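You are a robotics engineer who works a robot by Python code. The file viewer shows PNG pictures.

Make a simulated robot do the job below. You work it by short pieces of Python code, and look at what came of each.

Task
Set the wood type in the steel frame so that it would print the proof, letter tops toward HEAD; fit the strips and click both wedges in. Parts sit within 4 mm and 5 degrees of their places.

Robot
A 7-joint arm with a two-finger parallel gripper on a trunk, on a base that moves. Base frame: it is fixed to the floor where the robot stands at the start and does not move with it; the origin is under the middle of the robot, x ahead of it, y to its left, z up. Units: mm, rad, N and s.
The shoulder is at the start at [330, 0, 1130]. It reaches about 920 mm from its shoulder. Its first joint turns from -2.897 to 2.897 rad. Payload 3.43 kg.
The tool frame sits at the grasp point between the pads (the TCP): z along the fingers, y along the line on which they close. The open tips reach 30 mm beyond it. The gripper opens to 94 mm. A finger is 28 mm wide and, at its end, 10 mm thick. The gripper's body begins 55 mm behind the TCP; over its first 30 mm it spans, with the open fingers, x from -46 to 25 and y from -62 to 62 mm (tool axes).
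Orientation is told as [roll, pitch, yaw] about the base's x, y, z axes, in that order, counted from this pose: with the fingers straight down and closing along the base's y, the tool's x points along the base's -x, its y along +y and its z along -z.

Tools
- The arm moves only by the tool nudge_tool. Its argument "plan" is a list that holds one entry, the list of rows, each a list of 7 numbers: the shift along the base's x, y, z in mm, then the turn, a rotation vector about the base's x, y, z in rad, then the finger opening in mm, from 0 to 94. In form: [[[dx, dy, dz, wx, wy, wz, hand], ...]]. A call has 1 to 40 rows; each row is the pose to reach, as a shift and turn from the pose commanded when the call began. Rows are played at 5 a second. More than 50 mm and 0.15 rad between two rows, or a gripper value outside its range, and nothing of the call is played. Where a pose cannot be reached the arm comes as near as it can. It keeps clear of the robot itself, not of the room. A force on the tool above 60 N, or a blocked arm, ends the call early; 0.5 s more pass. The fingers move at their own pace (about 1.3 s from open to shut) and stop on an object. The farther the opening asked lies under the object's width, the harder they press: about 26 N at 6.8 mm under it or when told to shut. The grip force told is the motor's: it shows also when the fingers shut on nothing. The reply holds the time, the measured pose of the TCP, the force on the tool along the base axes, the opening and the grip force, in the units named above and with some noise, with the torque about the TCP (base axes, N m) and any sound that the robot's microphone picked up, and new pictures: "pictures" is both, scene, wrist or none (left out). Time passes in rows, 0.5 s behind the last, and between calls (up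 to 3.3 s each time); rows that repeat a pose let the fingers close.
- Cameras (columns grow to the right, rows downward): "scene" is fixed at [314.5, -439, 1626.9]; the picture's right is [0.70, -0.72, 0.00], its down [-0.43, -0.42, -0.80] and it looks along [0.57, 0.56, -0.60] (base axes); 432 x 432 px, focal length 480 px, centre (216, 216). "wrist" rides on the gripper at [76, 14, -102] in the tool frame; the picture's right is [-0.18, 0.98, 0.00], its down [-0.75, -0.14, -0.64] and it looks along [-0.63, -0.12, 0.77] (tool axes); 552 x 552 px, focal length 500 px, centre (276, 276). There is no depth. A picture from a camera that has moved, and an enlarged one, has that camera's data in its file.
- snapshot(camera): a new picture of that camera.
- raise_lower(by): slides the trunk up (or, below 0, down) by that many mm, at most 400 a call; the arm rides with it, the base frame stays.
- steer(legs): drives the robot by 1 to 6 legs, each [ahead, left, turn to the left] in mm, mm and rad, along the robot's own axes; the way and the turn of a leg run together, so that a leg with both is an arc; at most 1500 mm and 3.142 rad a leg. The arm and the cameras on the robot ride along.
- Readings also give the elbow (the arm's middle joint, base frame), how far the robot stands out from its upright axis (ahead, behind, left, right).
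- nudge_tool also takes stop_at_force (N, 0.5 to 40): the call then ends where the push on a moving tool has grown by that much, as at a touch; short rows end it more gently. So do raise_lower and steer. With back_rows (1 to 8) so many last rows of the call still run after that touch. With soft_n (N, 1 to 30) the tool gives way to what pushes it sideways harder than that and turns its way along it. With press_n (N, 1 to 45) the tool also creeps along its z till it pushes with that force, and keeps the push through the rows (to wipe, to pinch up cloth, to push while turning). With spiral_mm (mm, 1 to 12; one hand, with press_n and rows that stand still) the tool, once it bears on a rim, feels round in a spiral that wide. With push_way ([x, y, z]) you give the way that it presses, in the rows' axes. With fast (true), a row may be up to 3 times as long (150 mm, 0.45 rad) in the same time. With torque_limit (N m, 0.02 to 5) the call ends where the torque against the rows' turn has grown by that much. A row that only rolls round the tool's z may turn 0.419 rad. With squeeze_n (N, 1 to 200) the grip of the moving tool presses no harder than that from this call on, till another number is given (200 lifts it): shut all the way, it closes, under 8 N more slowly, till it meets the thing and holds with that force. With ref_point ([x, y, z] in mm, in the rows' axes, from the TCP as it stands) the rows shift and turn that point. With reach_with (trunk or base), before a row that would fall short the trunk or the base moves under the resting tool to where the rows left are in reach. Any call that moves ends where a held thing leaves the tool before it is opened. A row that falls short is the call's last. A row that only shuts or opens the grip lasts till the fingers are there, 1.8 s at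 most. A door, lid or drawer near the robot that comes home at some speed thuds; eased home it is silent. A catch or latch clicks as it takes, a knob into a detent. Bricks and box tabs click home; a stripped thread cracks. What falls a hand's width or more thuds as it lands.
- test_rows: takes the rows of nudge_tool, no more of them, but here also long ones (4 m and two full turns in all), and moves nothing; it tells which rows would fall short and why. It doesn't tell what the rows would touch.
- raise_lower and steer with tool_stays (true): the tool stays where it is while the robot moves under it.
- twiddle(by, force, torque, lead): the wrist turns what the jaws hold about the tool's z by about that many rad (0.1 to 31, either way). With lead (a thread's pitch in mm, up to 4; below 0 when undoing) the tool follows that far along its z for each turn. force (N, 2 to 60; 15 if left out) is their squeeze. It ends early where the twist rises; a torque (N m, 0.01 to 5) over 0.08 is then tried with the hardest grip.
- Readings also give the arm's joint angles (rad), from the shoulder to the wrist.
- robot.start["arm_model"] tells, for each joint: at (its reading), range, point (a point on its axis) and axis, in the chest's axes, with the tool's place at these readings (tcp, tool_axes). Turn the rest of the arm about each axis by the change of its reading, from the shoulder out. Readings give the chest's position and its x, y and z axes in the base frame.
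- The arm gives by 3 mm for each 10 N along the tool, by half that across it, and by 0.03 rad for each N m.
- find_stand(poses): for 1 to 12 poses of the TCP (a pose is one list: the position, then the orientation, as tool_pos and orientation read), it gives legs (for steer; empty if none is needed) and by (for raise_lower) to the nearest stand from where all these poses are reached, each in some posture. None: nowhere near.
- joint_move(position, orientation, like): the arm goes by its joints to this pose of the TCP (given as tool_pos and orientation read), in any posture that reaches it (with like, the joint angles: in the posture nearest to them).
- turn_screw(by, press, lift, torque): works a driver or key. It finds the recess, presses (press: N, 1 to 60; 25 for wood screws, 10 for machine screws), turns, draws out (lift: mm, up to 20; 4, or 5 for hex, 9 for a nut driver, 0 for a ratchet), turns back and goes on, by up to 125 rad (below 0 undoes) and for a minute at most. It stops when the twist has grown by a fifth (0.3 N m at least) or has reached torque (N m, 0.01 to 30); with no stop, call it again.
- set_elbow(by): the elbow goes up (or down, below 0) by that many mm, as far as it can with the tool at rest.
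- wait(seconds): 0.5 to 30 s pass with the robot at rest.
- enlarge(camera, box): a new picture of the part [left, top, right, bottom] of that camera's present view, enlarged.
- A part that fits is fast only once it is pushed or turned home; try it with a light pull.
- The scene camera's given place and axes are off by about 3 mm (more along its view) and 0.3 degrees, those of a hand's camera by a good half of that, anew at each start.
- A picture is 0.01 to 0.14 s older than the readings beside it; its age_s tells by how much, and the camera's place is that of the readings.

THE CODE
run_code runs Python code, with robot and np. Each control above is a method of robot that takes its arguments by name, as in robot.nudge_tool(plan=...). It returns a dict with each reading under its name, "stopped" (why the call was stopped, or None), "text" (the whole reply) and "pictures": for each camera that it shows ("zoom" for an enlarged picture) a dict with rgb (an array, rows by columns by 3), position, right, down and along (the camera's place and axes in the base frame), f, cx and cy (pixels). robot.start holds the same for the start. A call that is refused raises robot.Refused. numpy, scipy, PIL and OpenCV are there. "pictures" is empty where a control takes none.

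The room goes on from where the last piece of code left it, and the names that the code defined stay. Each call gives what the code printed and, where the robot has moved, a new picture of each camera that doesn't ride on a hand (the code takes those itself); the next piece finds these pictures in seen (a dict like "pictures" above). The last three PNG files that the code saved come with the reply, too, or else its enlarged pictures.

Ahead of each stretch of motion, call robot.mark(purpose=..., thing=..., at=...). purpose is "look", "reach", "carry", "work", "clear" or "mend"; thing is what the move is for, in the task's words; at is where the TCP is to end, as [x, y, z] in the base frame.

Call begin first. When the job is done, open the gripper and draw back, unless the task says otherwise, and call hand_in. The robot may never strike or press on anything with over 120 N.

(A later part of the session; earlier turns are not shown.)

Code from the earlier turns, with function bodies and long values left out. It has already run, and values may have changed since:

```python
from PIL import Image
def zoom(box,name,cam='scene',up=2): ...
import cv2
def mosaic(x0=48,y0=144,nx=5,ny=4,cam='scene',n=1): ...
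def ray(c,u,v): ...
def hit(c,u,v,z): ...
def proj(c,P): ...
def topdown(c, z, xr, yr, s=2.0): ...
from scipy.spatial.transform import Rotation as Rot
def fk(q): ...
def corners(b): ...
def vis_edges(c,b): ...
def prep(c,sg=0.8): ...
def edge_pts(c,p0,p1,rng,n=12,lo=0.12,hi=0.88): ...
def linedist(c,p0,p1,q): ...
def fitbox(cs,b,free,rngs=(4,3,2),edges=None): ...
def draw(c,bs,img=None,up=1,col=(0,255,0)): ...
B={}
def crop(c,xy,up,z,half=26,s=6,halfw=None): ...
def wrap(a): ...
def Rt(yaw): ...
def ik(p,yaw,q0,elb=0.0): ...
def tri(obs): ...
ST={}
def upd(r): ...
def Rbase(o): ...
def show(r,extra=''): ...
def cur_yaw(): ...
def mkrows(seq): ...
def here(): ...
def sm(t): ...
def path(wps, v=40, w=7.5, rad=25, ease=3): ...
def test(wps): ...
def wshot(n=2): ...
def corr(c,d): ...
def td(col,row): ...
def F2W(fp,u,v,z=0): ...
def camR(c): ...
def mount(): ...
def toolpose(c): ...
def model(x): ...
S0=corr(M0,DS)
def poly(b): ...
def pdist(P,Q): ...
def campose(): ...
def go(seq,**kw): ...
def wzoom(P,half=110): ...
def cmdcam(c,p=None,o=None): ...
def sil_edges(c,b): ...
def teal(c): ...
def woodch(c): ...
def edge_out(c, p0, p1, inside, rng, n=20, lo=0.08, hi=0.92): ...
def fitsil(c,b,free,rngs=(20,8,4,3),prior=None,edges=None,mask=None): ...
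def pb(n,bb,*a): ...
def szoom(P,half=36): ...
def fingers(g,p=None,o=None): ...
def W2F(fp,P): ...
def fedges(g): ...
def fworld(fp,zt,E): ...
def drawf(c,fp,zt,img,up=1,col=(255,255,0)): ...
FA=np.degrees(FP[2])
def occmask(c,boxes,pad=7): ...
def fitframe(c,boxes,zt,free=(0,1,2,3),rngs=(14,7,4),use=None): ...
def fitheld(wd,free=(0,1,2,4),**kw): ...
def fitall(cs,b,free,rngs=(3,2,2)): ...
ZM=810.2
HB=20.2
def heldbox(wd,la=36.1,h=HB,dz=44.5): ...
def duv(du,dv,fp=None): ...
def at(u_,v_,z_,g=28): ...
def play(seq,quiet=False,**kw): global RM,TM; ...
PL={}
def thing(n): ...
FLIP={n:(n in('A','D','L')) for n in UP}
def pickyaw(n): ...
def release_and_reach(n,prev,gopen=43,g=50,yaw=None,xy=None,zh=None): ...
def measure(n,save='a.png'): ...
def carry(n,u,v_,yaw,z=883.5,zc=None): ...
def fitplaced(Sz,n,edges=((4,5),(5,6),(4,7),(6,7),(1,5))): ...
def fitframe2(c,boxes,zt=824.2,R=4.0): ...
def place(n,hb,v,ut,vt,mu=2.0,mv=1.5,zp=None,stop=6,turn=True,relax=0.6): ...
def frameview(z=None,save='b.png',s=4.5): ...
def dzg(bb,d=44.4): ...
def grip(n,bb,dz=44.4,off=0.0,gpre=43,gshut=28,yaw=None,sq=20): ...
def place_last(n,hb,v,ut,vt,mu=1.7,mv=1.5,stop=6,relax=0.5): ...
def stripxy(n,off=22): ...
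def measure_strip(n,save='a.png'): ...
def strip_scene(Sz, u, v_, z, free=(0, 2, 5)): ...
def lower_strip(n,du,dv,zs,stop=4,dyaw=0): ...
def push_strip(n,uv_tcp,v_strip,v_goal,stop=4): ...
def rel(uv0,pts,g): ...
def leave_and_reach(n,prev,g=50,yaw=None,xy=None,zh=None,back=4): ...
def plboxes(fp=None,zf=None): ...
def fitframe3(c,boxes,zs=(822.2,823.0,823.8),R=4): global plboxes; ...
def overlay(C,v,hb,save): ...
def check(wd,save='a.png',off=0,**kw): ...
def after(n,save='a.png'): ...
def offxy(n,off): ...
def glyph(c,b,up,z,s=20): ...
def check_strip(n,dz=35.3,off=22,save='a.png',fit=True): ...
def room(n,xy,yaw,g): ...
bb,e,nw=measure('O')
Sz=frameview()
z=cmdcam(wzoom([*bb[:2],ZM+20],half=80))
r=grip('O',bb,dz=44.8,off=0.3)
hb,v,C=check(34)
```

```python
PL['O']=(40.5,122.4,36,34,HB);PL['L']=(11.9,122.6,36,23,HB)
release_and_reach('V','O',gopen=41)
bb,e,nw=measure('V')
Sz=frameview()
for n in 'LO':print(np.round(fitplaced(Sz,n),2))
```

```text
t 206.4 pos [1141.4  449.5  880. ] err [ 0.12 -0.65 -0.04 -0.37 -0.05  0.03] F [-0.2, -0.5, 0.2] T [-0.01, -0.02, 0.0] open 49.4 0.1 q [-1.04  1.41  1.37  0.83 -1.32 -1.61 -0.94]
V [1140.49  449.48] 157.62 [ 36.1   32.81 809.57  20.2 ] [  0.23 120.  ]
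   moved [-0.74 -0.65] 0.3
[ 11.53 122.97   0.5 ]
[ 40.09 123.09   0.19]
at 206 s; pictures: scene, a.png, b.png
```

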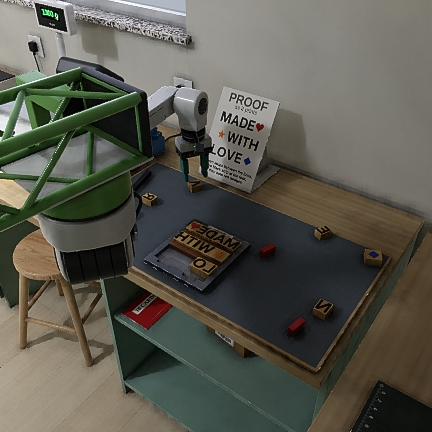

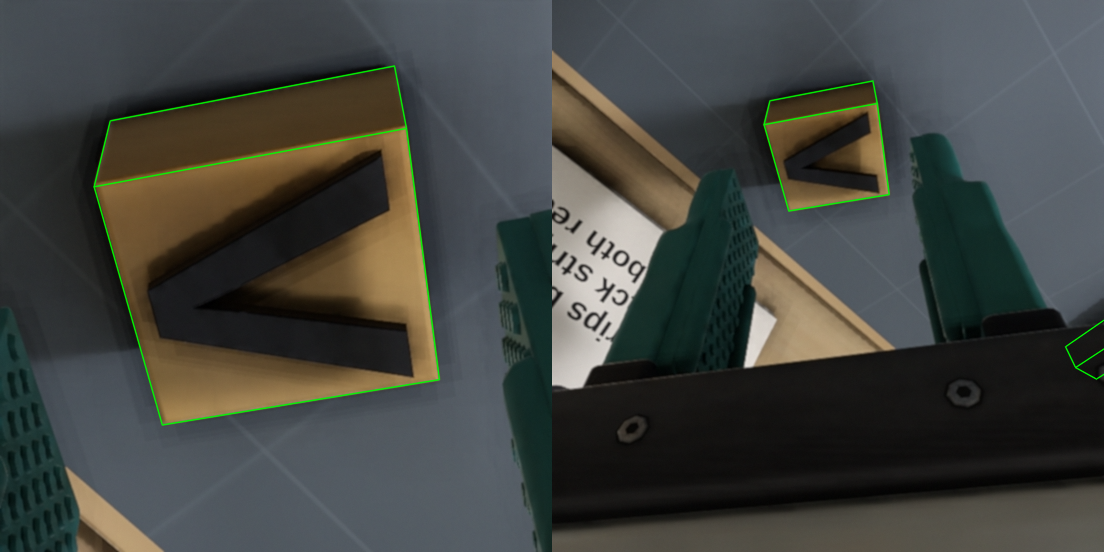

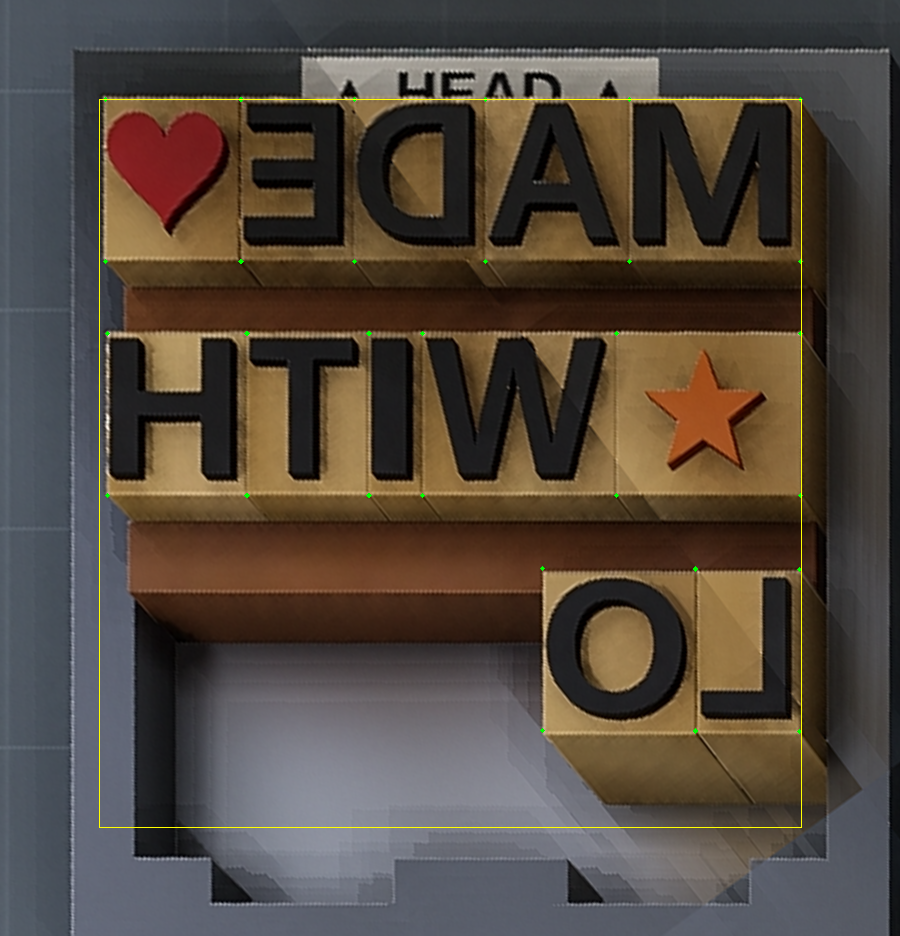

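```python
PL['O']=(40.2,122.8,36,34,HB);PL['L']=(11.6,122.8,36,23,HB)
ST['o']=(Rot.from_rotvec(np.radians([-0.2,0,0]))*Rbase(ST['o'])).as_euler('xyz')
r=grip('V',bb,dz=44.8,off=0.3)
assert 33<r['opening']<37
carry('V',57.2+16.5+2.3,124,FA-90)
hb,v,C=check(33)
```

```text
t 208.5 pos [1142.3  449.8  854.7] err [ 1.61  0.31 -0.13 -0.04  0.06 -0.32] F [-0.2, -1.4, 1.4] T [-0.03, 0.0, 0.01] open 34.9 18.7 q [-1.03  1.38  1.37  0.81 -1.3  -1.58 -0.93]
t 214.2 pos [895.9 222.  883. ] err [-0.25  0.99 -0.54 -0.02 -0.18  0.03] F [-0.5, 0.3, -0.3] T [-0.02, 0.01, 0.04] open 34.9 18.5 q [-1.47  1.39  1.6   2.22 -1.41 -1.66  0.7 ]
held in tool [ -1.6   -0.01 -44.59] e 0.24 74 | frame {'z': 823.8, 'd': [-0.14, -1.05, 0.02], 'sc': [0.6, 0.68, 0.77], 'n': [86, 0, 46]}
centre in frame [ 78.7  123.74] yaw -0.2 bottom over floor 25.77
at 214 s; pictures: scene, a.png
```

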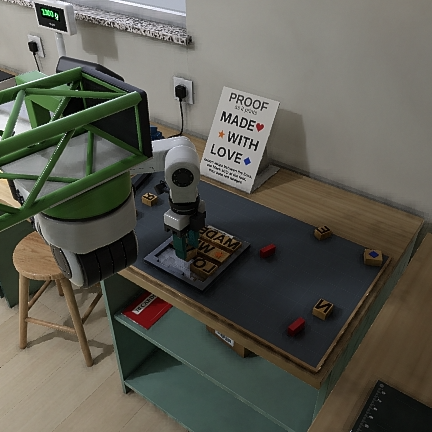

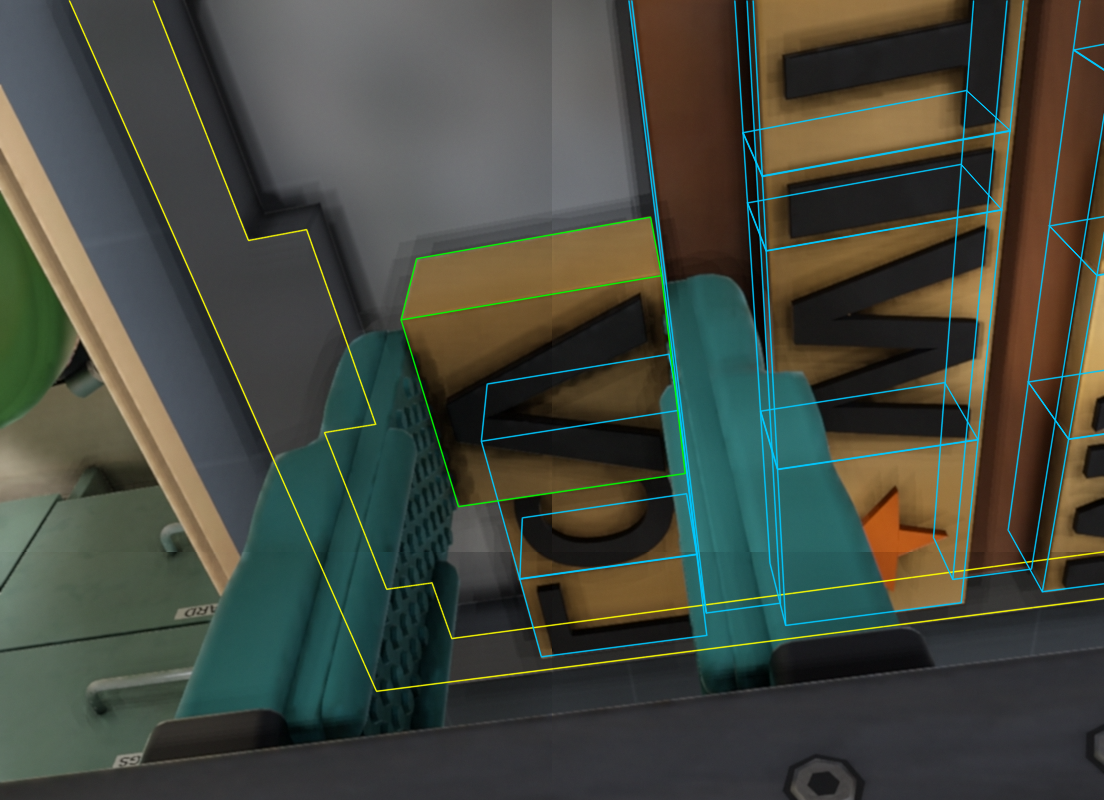

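```python
place('V',hb,v,57.2+16.5+0.1,122.3,zp=858.5,relax=0.35,mu=2.5,mv=1.7)
q=after('V')
```

```text
zp 858.5
t 216.4 pos [898.8 216.5 858.8] err [ 0.59 -0.27  0.34 -0.15 -0.13 -0.03] F [-1.1, -0.2, 0.8] T [0.02, 0.03, -0.02] open 34.9 18.7 q [-1.46  1.35  1.64  2.2  -1.35 -1.64  0.7 ]
now in frame [ 73.59 122.17] {'z': 823.0, 'd': [-0.34, -0.56, -0.06], 'sc': [0.83, 0.89, 0.87], 'n': [82, 0, 18]}
at 216 s; pictures: scene, a.png
```

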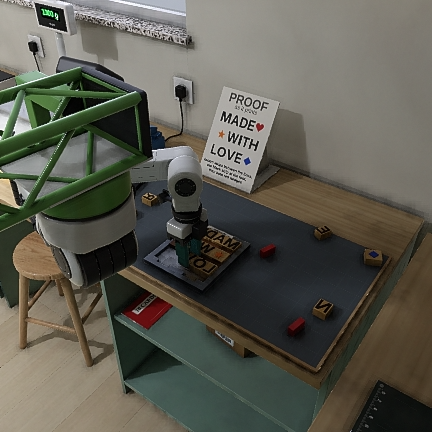

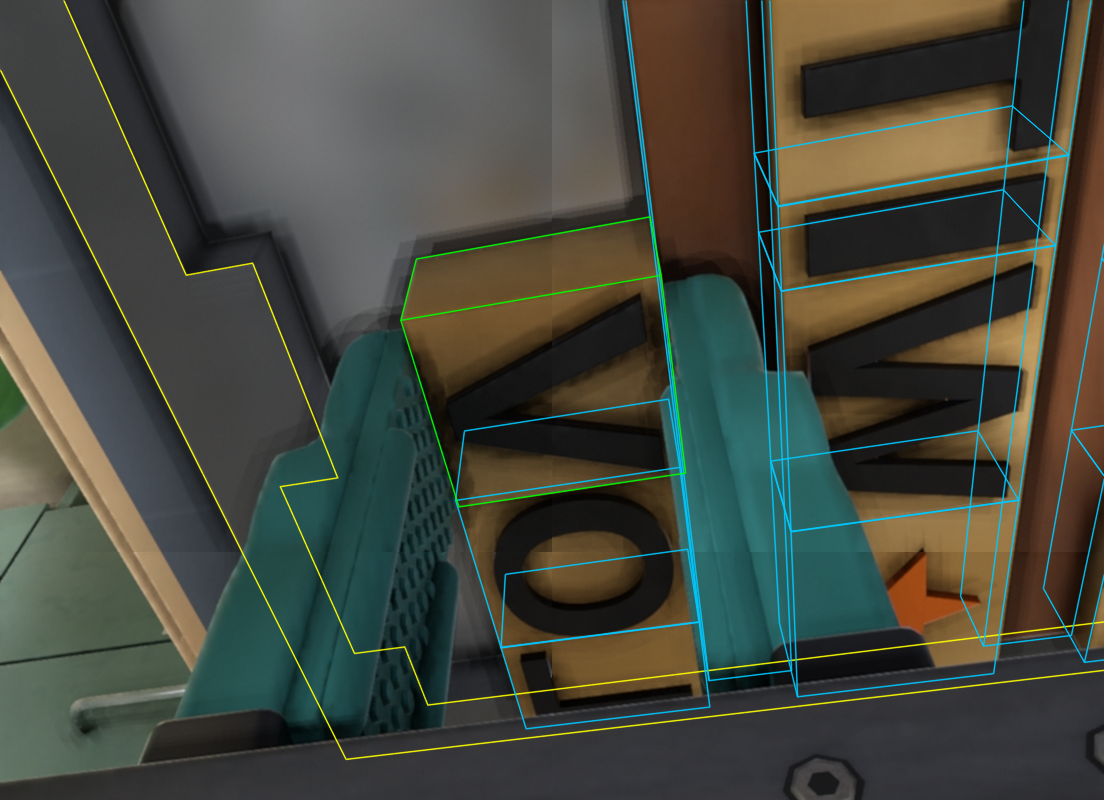

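```python
PL['V']=(73.7,122.3,36,33,HB)
release_and_reach('E1','V',gopen=41,xy=offxy('E1',-2))
bb,e,nw=measure('E1')
Sz=frameview()
for n in 'LOV':print(np.round(fitplaced(Sz,n),2))
```

```text
t 220.7 pos [1221.7   46.2  880.5] err [-0.42 -0.66  0.52  0.07 -0.06 -0.06] F [0.0, 0.3, 0.0] T [0.0, 0.01, -0.01] open 50.0 0.1 q [-0.44  1.45  1.49  0.95 -1.43 -1.57  1.37]
E1 [1221.28   45.29] -16.7 [ 36.1   24.81 810.08  20.2 ] [  0.24 120.  ]
   moved [-0.27  0.37] 0.19
[ 11.51 122.99   0.5 ]
[ 40.05 123.19  -0.21]
[ 73.54 122.07   0.03]
at 221 s; pictures: scene, a.png, b.png
```

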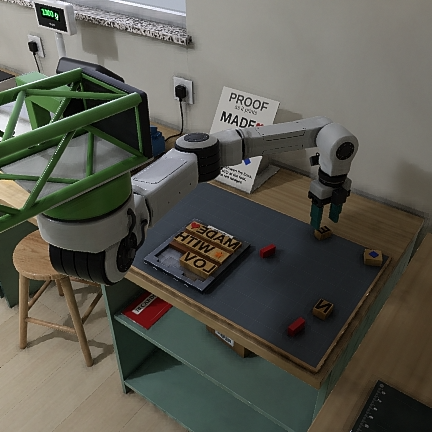

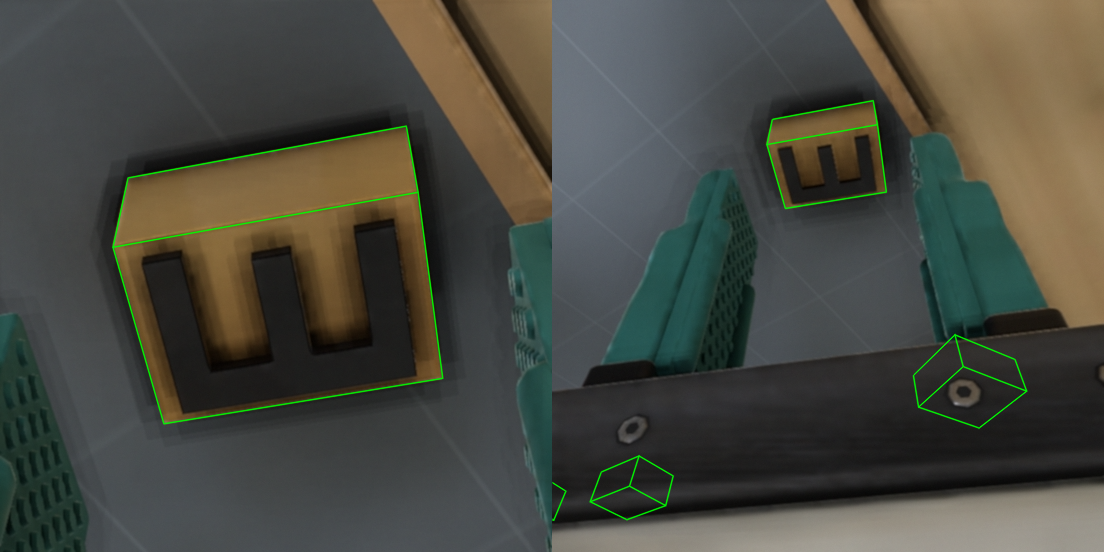

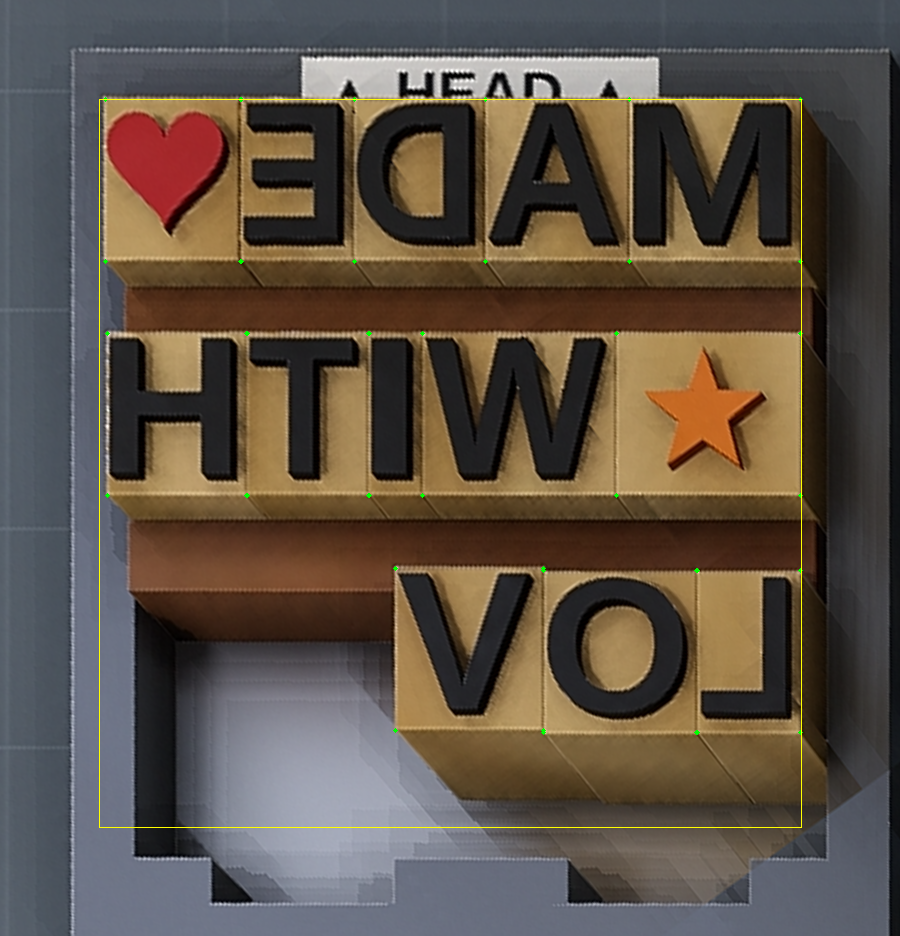

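```python
PL['V']=(73.55,122.1,36,33,HB);PL['O']=(40.05,123.0,36,34,HB);PL['L']=(11.5,123.0,36,23,HB)
r=grip('E1',bb,dz=44.8,off=-2.0)
assert 33<r['opening']<37
carry('E1',90+12.5+2+2.3,124,FA-90)
hb,v,C=check(25,off=2)
```

```text
t 222.3 pos [1222.7   47.   854.6] err [ 1.05  0.14 -0.53  0.06  0.13 -0.32] F [-0.7, -0.3, 1.3] T [0.0, 0.02, 0.01] open 35.1 18.5 q [-0.44  1.42  1.5   0.94 -1.4  -1.54  1.38]
t 225.8 pos [891.1 252.6 883.5] err [-0.86  1.07  0.02 -0.26  0.14 -0.12] F [0.0, 0.7, -0.6] T [-0.01, 0.0, -0.01] open 35.2 18.5 q [-1.55  1.39  1.59  2.18 -1.41 -1.66  0.82]
held in tool [  2.34   0.05 -45.2 ] e 0.23 48 | frame {'z': 823.0, 'd': [0.46, -2.13, 0.15], 'sc': [0.89, 0.93, 0.9], 'n': [92, 0, 21]}
centre in frame [106.7  124.16] yaw -0.26 bottom over floor 26.0
at 226 s; pictures: scene, a.png
```

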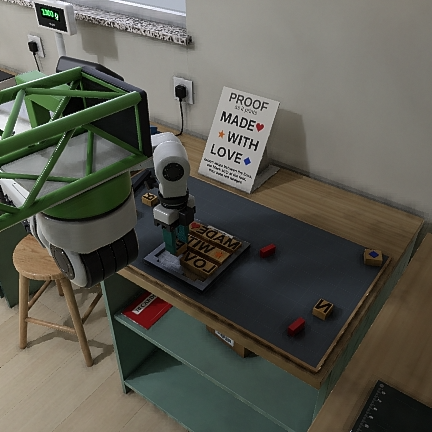

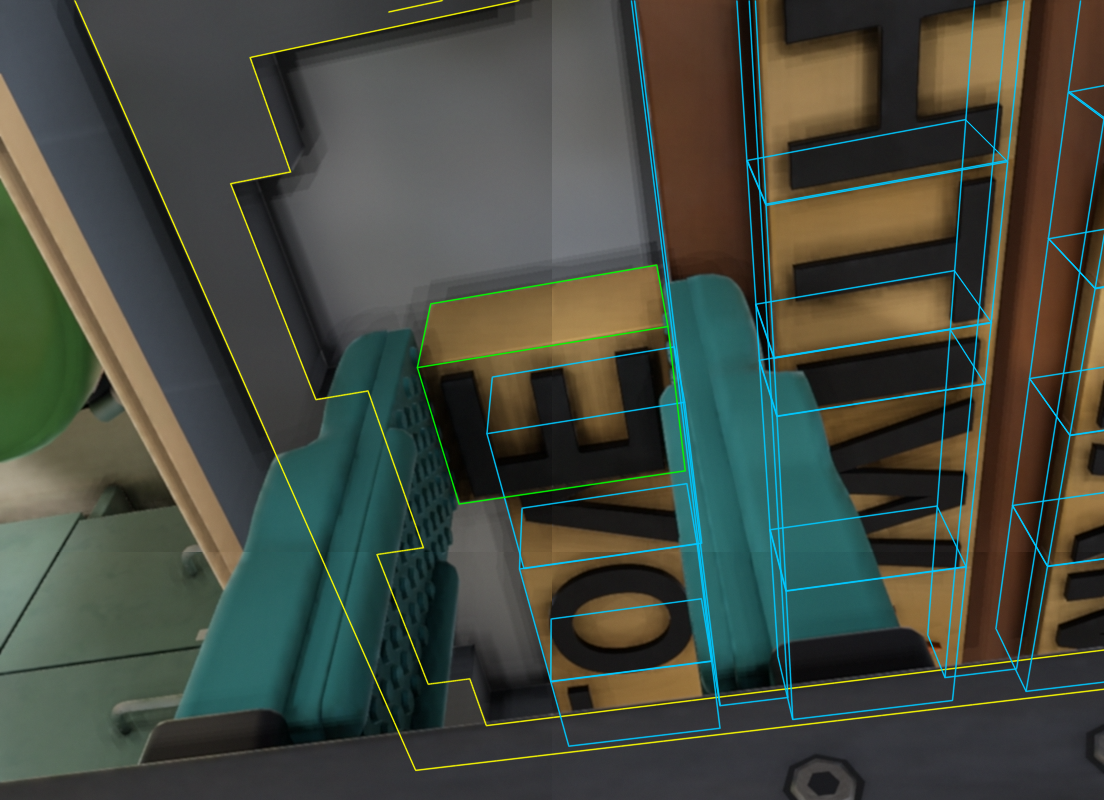

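```python
place('E1',hb,v,90.05+12.5+0.15,122.3,zp=858.4,relax=0.35,mu=2.5,mv=1.7)
q=after('E1')
```

```text
zp 858.4
t 227.8 pos [893.2 249.3 857.9] err [-0.81  1.03 -0.53 -0.04  0.15 -0.31] F [0.1, 0.8, 0.1] T [0.03, 0.0, -0.01] open 35.2 18.4 q [-1.54  1.35  1.64  2.17 -1.35 -1.64  0.82]
now in frame [102.88 122.4 ] {'z': 823.0, 'd': [0.25, -1.88, 0.21], 'sc': [0.86, 0.94, 0.91], 'n': [97, 0, 16]}
at 228 s; pictures: scene, a.png
```

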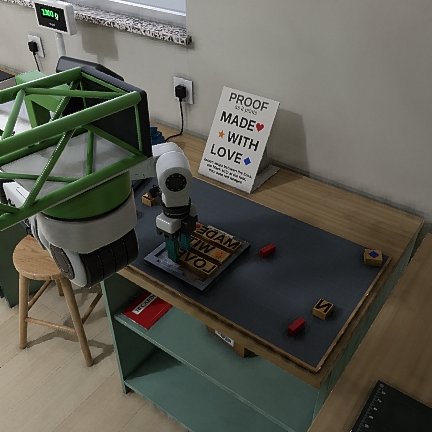

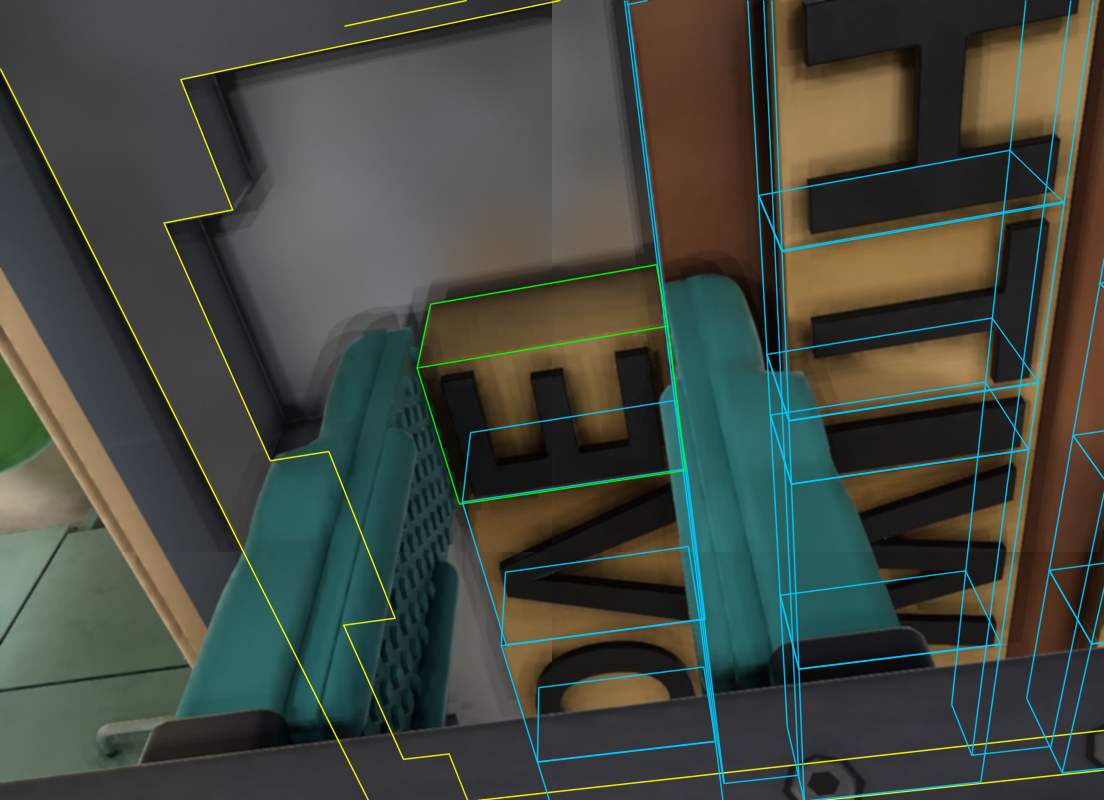

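```python
PL['E1']=(102.7,122.4,36,25,HB)
release_and_reach('diamond','E1',gopen=41)
bb,e,nw=measure('diamond')
Sz=frameview()
for n in ('V','E1'):print(np.round(fitplaced(Sz,n),2))
z=cmdcam(wzoom([*bb[:2],ZM+20],half=90));Image.fromarray(crop(z,bb[:2],np.degrees(bb[2]),bb[5]+22.2,half=22,s=18)).save('c.png')
```

```text
t 232.6 pos [1225.9 -100.5  880.3] err [-0.13 -0.11  0.3  -0.14 -0.08 -0.33] F [-0.1, 0.7, 0.7] T [0.03, 0.0, 0.01] open 50.0 0.0 q [-0.11  1.44  1.43  0.71 -1.38 -1.57  0.39]
diamond [1225.22  -99.87] 34.45 [ 36.1   38.79 810.45  20.2 ] [  0.24 120.  ]
   moved [-0.79  0.57] 0.28
[ 73.49 122.03  -0.08]
[102.63 122.25   0.74]
at 233 s; pictures: scene, a.png, b.png, c.png
```

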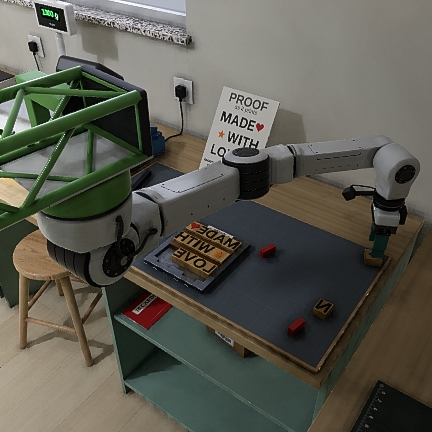

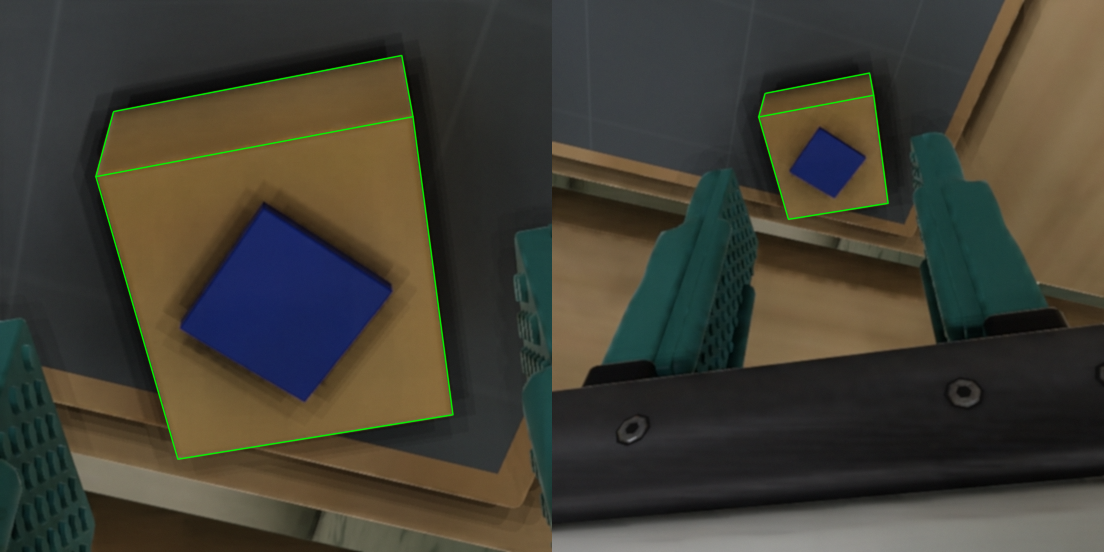

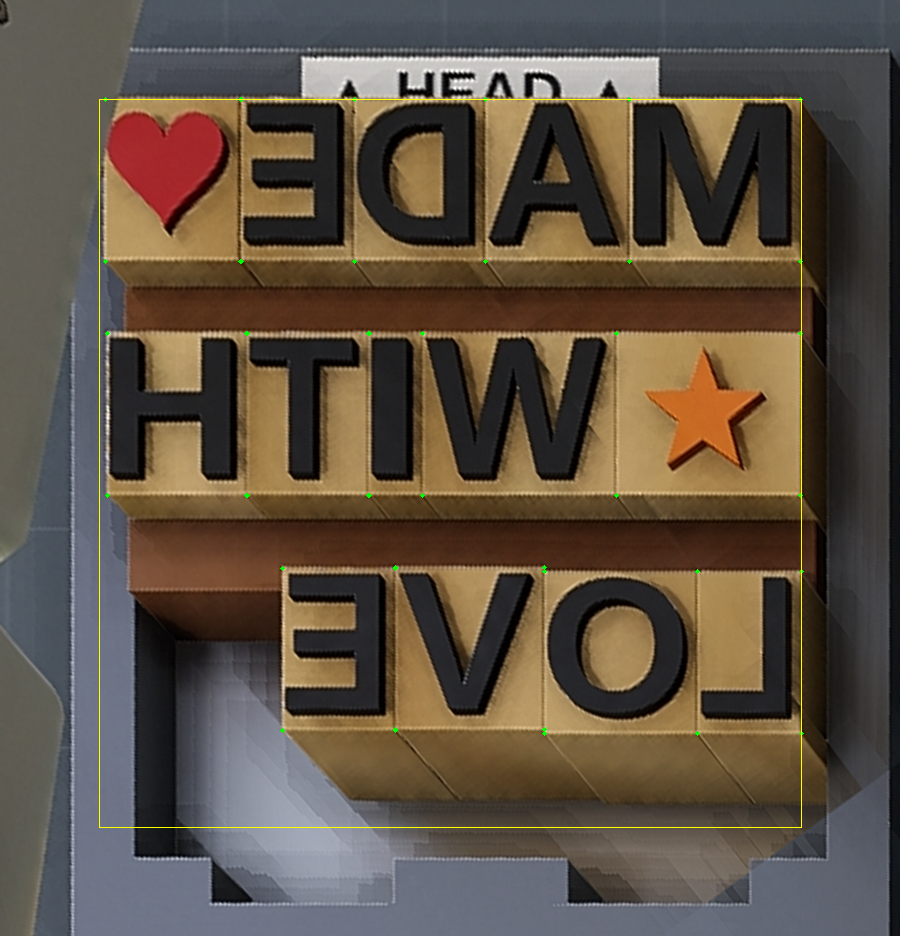

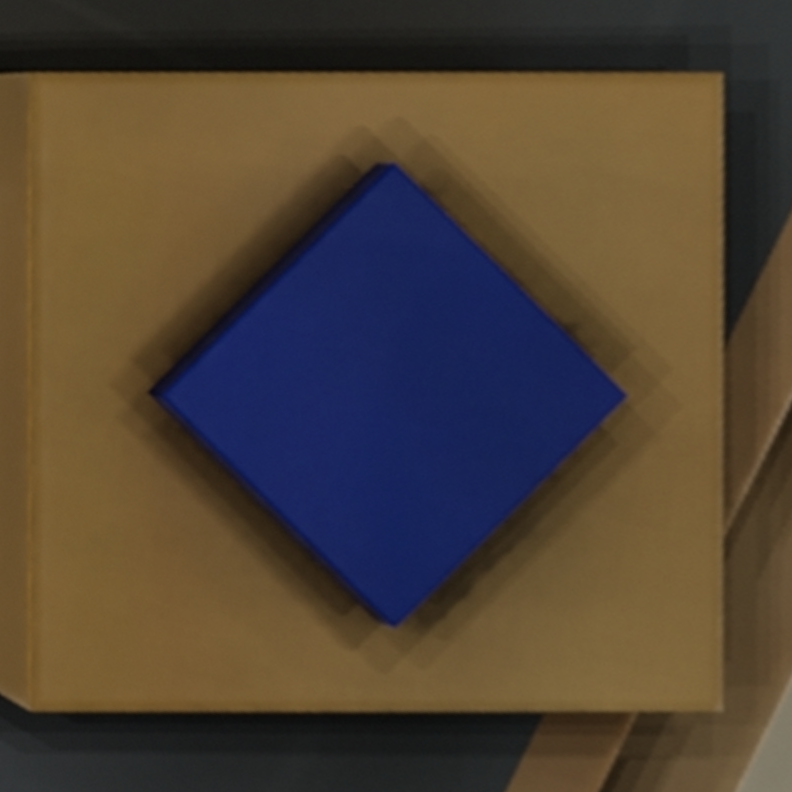

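```python
ST['o']=(Rot.from_rotvec(np.radians([-0.1,0,-0.2]))*Rbase(ST['o'])).as_euler('xyz');bb[2]-=np.radians(0.2)
r=grip('diamond',bb,dz=44.8,off=0.3)
assert 33<r['opening']<37
carry('diamond',115.1+19.5+1,124,FA-90)
hb,v,C=check(39)
```

```text
t 235.4 pos [1225.4 -100.7  856. ] err [ 0.11 -0.55  0.64 -0.09 -0.06  0.06] F [-0.2, 0.5, 1.3] T [-0.02, -0.03, 0.02] open 35.1 17.5 q [-0.1   1.41  1.43  0.7  -1.36 -1.54  0.39]
t 239.6 pos [889.  279.8 882.7] err [ 0.96 -0.27 -0.77 -0.07 -0.29 -0.  ] F [-0.2, -0.1, -0.2] T [-0.02, 0.02, 0.01] open 35.1 17.3 q [-1.61  1.39  1.59  2.15 -1.41 -1.65  0.91]
held in tool [ -0.55   0.05 -45.86] e 0.26 84 | frame {'z': 823.0, 'd': [-0.96, -1.07, 0.22], 'sc': [0.84, 0.9, 0.89], 'n': [144, 0, 17]}
centre in frame [137.06 122.8 ] yaw -0.12 bottom over floor 25.3
at 240 s; pictures: scene, a.png
```

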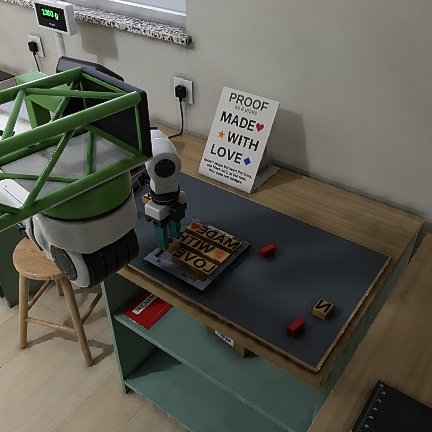

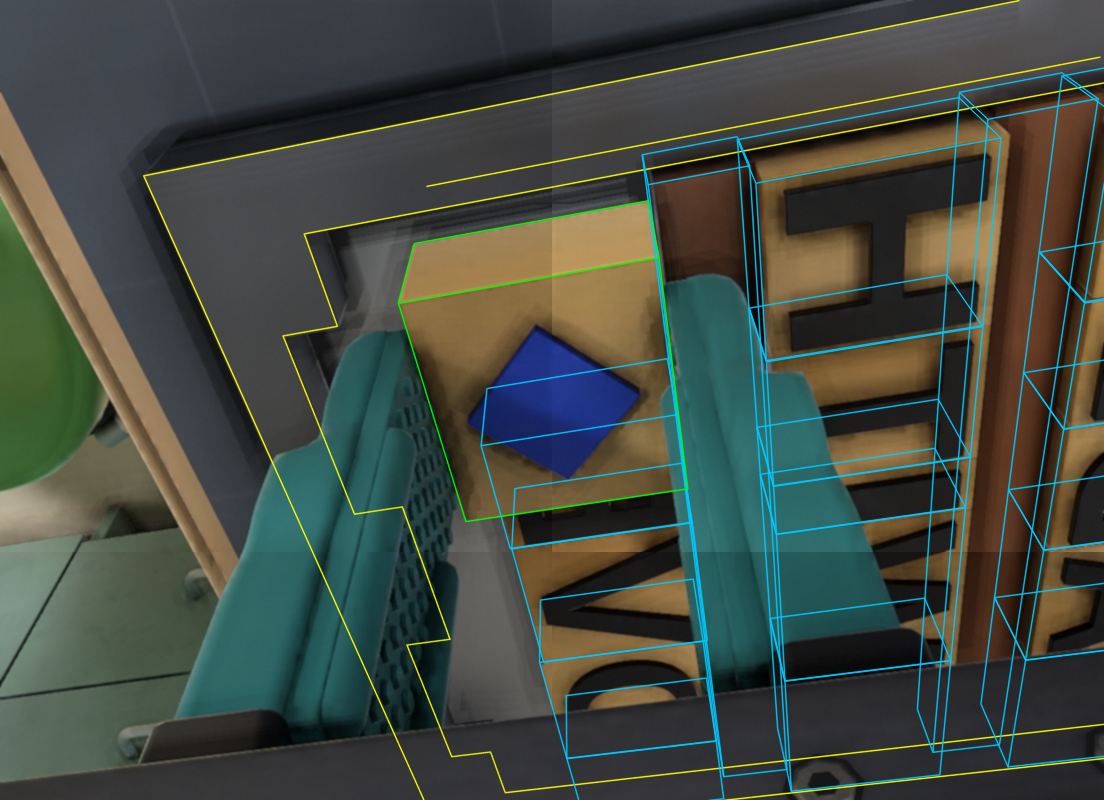

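```python
place_last('diamond',hb,v,135.4,122.3,mu=1.4,mv=1.6,relax=0.35)
q=after('diamond')
```

```text
zp 858.76
t 242.2 pos [888.4 278.3 858.9] err [-0.72 -0.1   0.15 -0.04 -0.26 -0.06] F [-0.4, -0.9, -0.4] T [-0.01, 0.0, -0.02] open 35.1 18.0 q [-1.62  1.36  1.64  2.14 -1.35 -1.63  0.91]
now in frame [135.18 123.23] {'z': 823.0, 'd': [0.21, -0.81, 0.25], 'sc': [0.85, 0.93, 0.92], 'n': [128, 0, 17]}
at 242 s; pictures: scene, a.png
```

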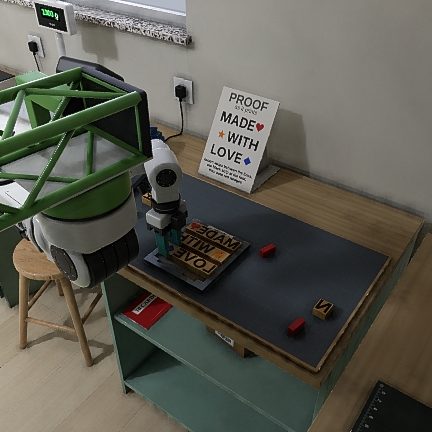

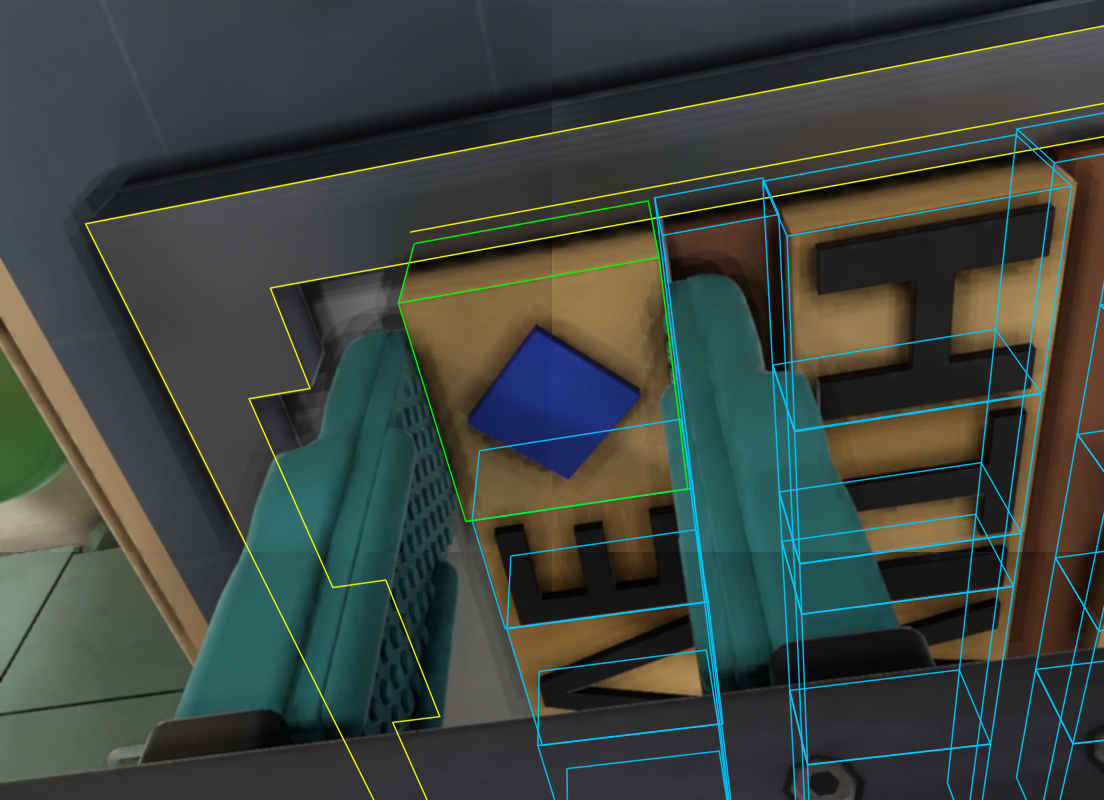

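```python
PL['diamond']=(135.2,123.0,36,39,HB)
b0=B['bk'].copy();p=hit(S0,*proj(S0,[b0[0],b0[1],809.3+7]),ZM+7);B['bk'][:2]=p[:2];print(B['bk'])
release_and_reach('bk','diamond',gopen=41,g=32,yaw=np.degrees(B['bk'][2]),xy=stripxy('bk'),zh=874)
C=cmdcam(wshot(2));b=B['bk'].copy();b[5]=810.3;b[6]=13.7
bb,e,nw=fitsil(C,b,[0,1,2],rngs=(16,8,5,3),mask=lambda q:q[1]<680);pb('bk',bb,e,nw);print(bb[:2]-b[:2])
Image.fromarray(draw(C,[bb])).save('a.png')
Sz=frameview()
for n in ('L','O','V','E1','diamond'):print(np.round(fitplaced(Sz,n),2))
```

```text
[1027.27326223  586.09182865    0.4015253   154.2          15.9         810.2          13.5       ]
t 247.4 pos [1047.   594.6  873. ] err [-0.5  -0.06 -1.02 -0.17  0.23  0.03] F [0.1, -0.3, -0.9] T [-0.01, 0.01, -0.01] open 32.7 0.2 q [-1.21  1.4   1.27  0.65 -1.23 -1.61  0.2 ]
bk [1027.45  585.14] 23.17 [154.2  15.9 810.3  13.7] [ 0.06 29.4 ]
[ 0.18059868 -0.95539414]
[ 11.5  122.95  -0.28]
[ 40.03 123.09   0.  ]
[ 73.47 122.04  -0.04]
[102.55 122.3    0.01]
[135.64 122.64   0.07]
at 247 s; pictures: scene, a.png, b.png
```

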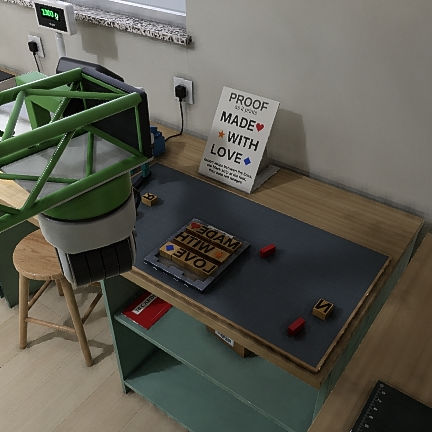

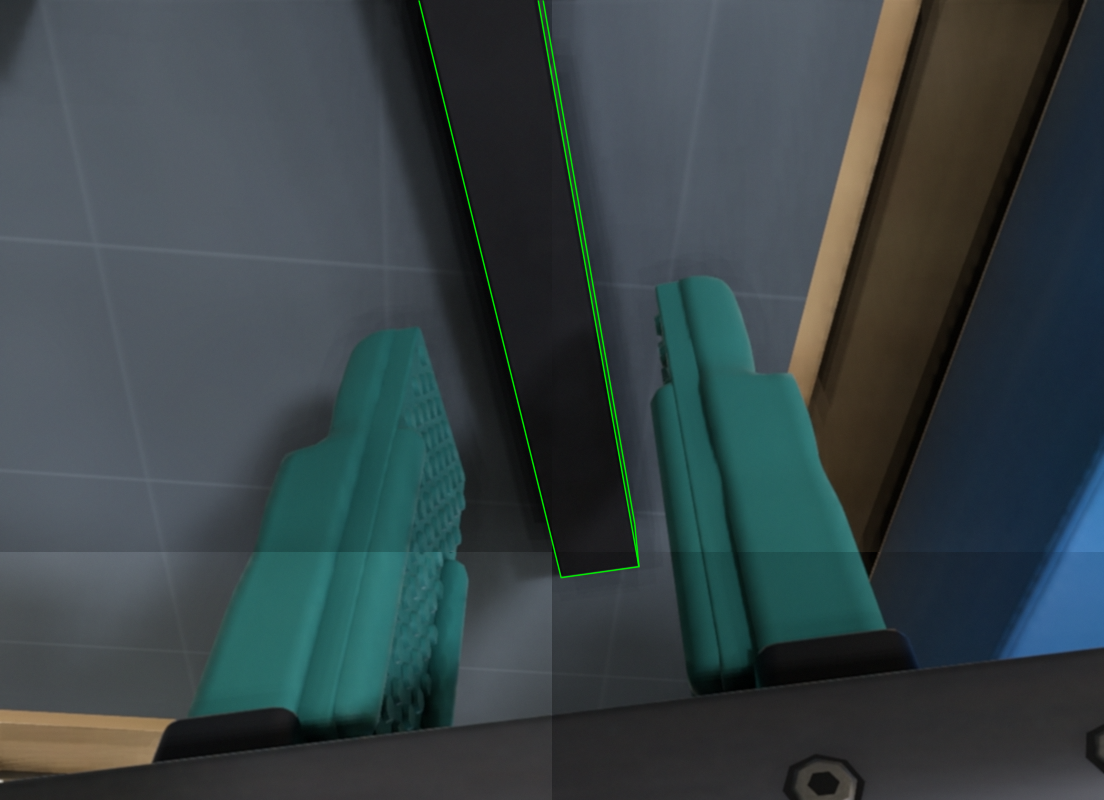

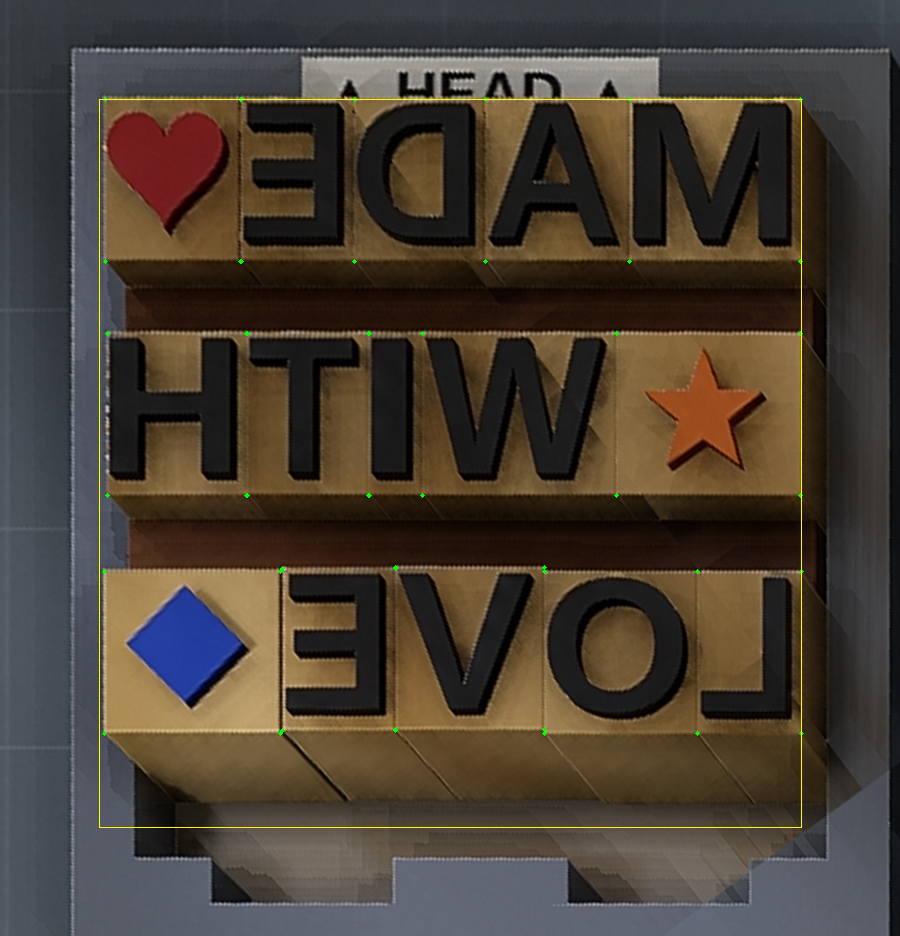

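```python
PL['diamond']=(135.5,122.7,36,39,HB)
bb[5]=810.5
r=grip('bk',bb,dz=39.9,off=22,gpre=25,gshut=8,yaw=np.degrees(bb[2]))
assert 11<r['opening']<17
carry('bk',55.6,153.3,FA-90,z=868.5,zc=897)
C=cmdcam(wshot(3));a=ST['o'][2];ex=np.array([np.cos(a),np.sin(a)])
hb=np.array([*(ST['p'][:2]-22*ex),a,154.1,15.9,ST['p'][2]-40,13.7])
v,info=fitframe3(C,[hb]);print(info,W2F(v,hb[:2]),W2F(v,ST['p']));overlay(C,v,hb,'a.png')
Sz=frameview(z=823.56)
z=robot.enlarge(camera='wrist',box=[230,280,330,380])['pictures']['zoom'];Zend=cmdcam(z)
im=Zend['rgb'].astype(float);im=np.clip(255*(im/im.max())**0.6,0,255).astype(np.uint8)
Image.fromarray(draw(Zend,[hb],img=cv2.resize(im,None,fx=2,fy=2),up=2)).save('c.png')
```

```text
t 249.5 pos [1048.5  593.8  850.7] err [ 1.07  0.01  0.43  0.13 -0.1   0.28] F [0.3, 0.7, -0.2] T [-0.01, -0.02, 0.01] open 15.1 16.7 q [-1.21  1.36  1.27  0.65 -1.2  -1.58  0.19]
t 254.1 pos [869.5 197.9 868.3] err [-0.39  1.07 -0.2  -0.14  0.22  0.39] F [-0.3, 1.4, -0.6] T [-0.03, -0.01, 0.0] open 15.1 16.7 q [-1.47  1.36  1.64  2.31 -1.37 -1.66  0.59]
{'z': 823.0, 'd': [0.79, -2.18, -0.34], 'sc': [0.76, 0.85, 0.83], 'n': [83, 0, 56]} [ 79.91685139 153.87694108] [ 57.9169757  153.80298575]
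at 254 s; pictures: scene, a.png, b.png, c.png
```

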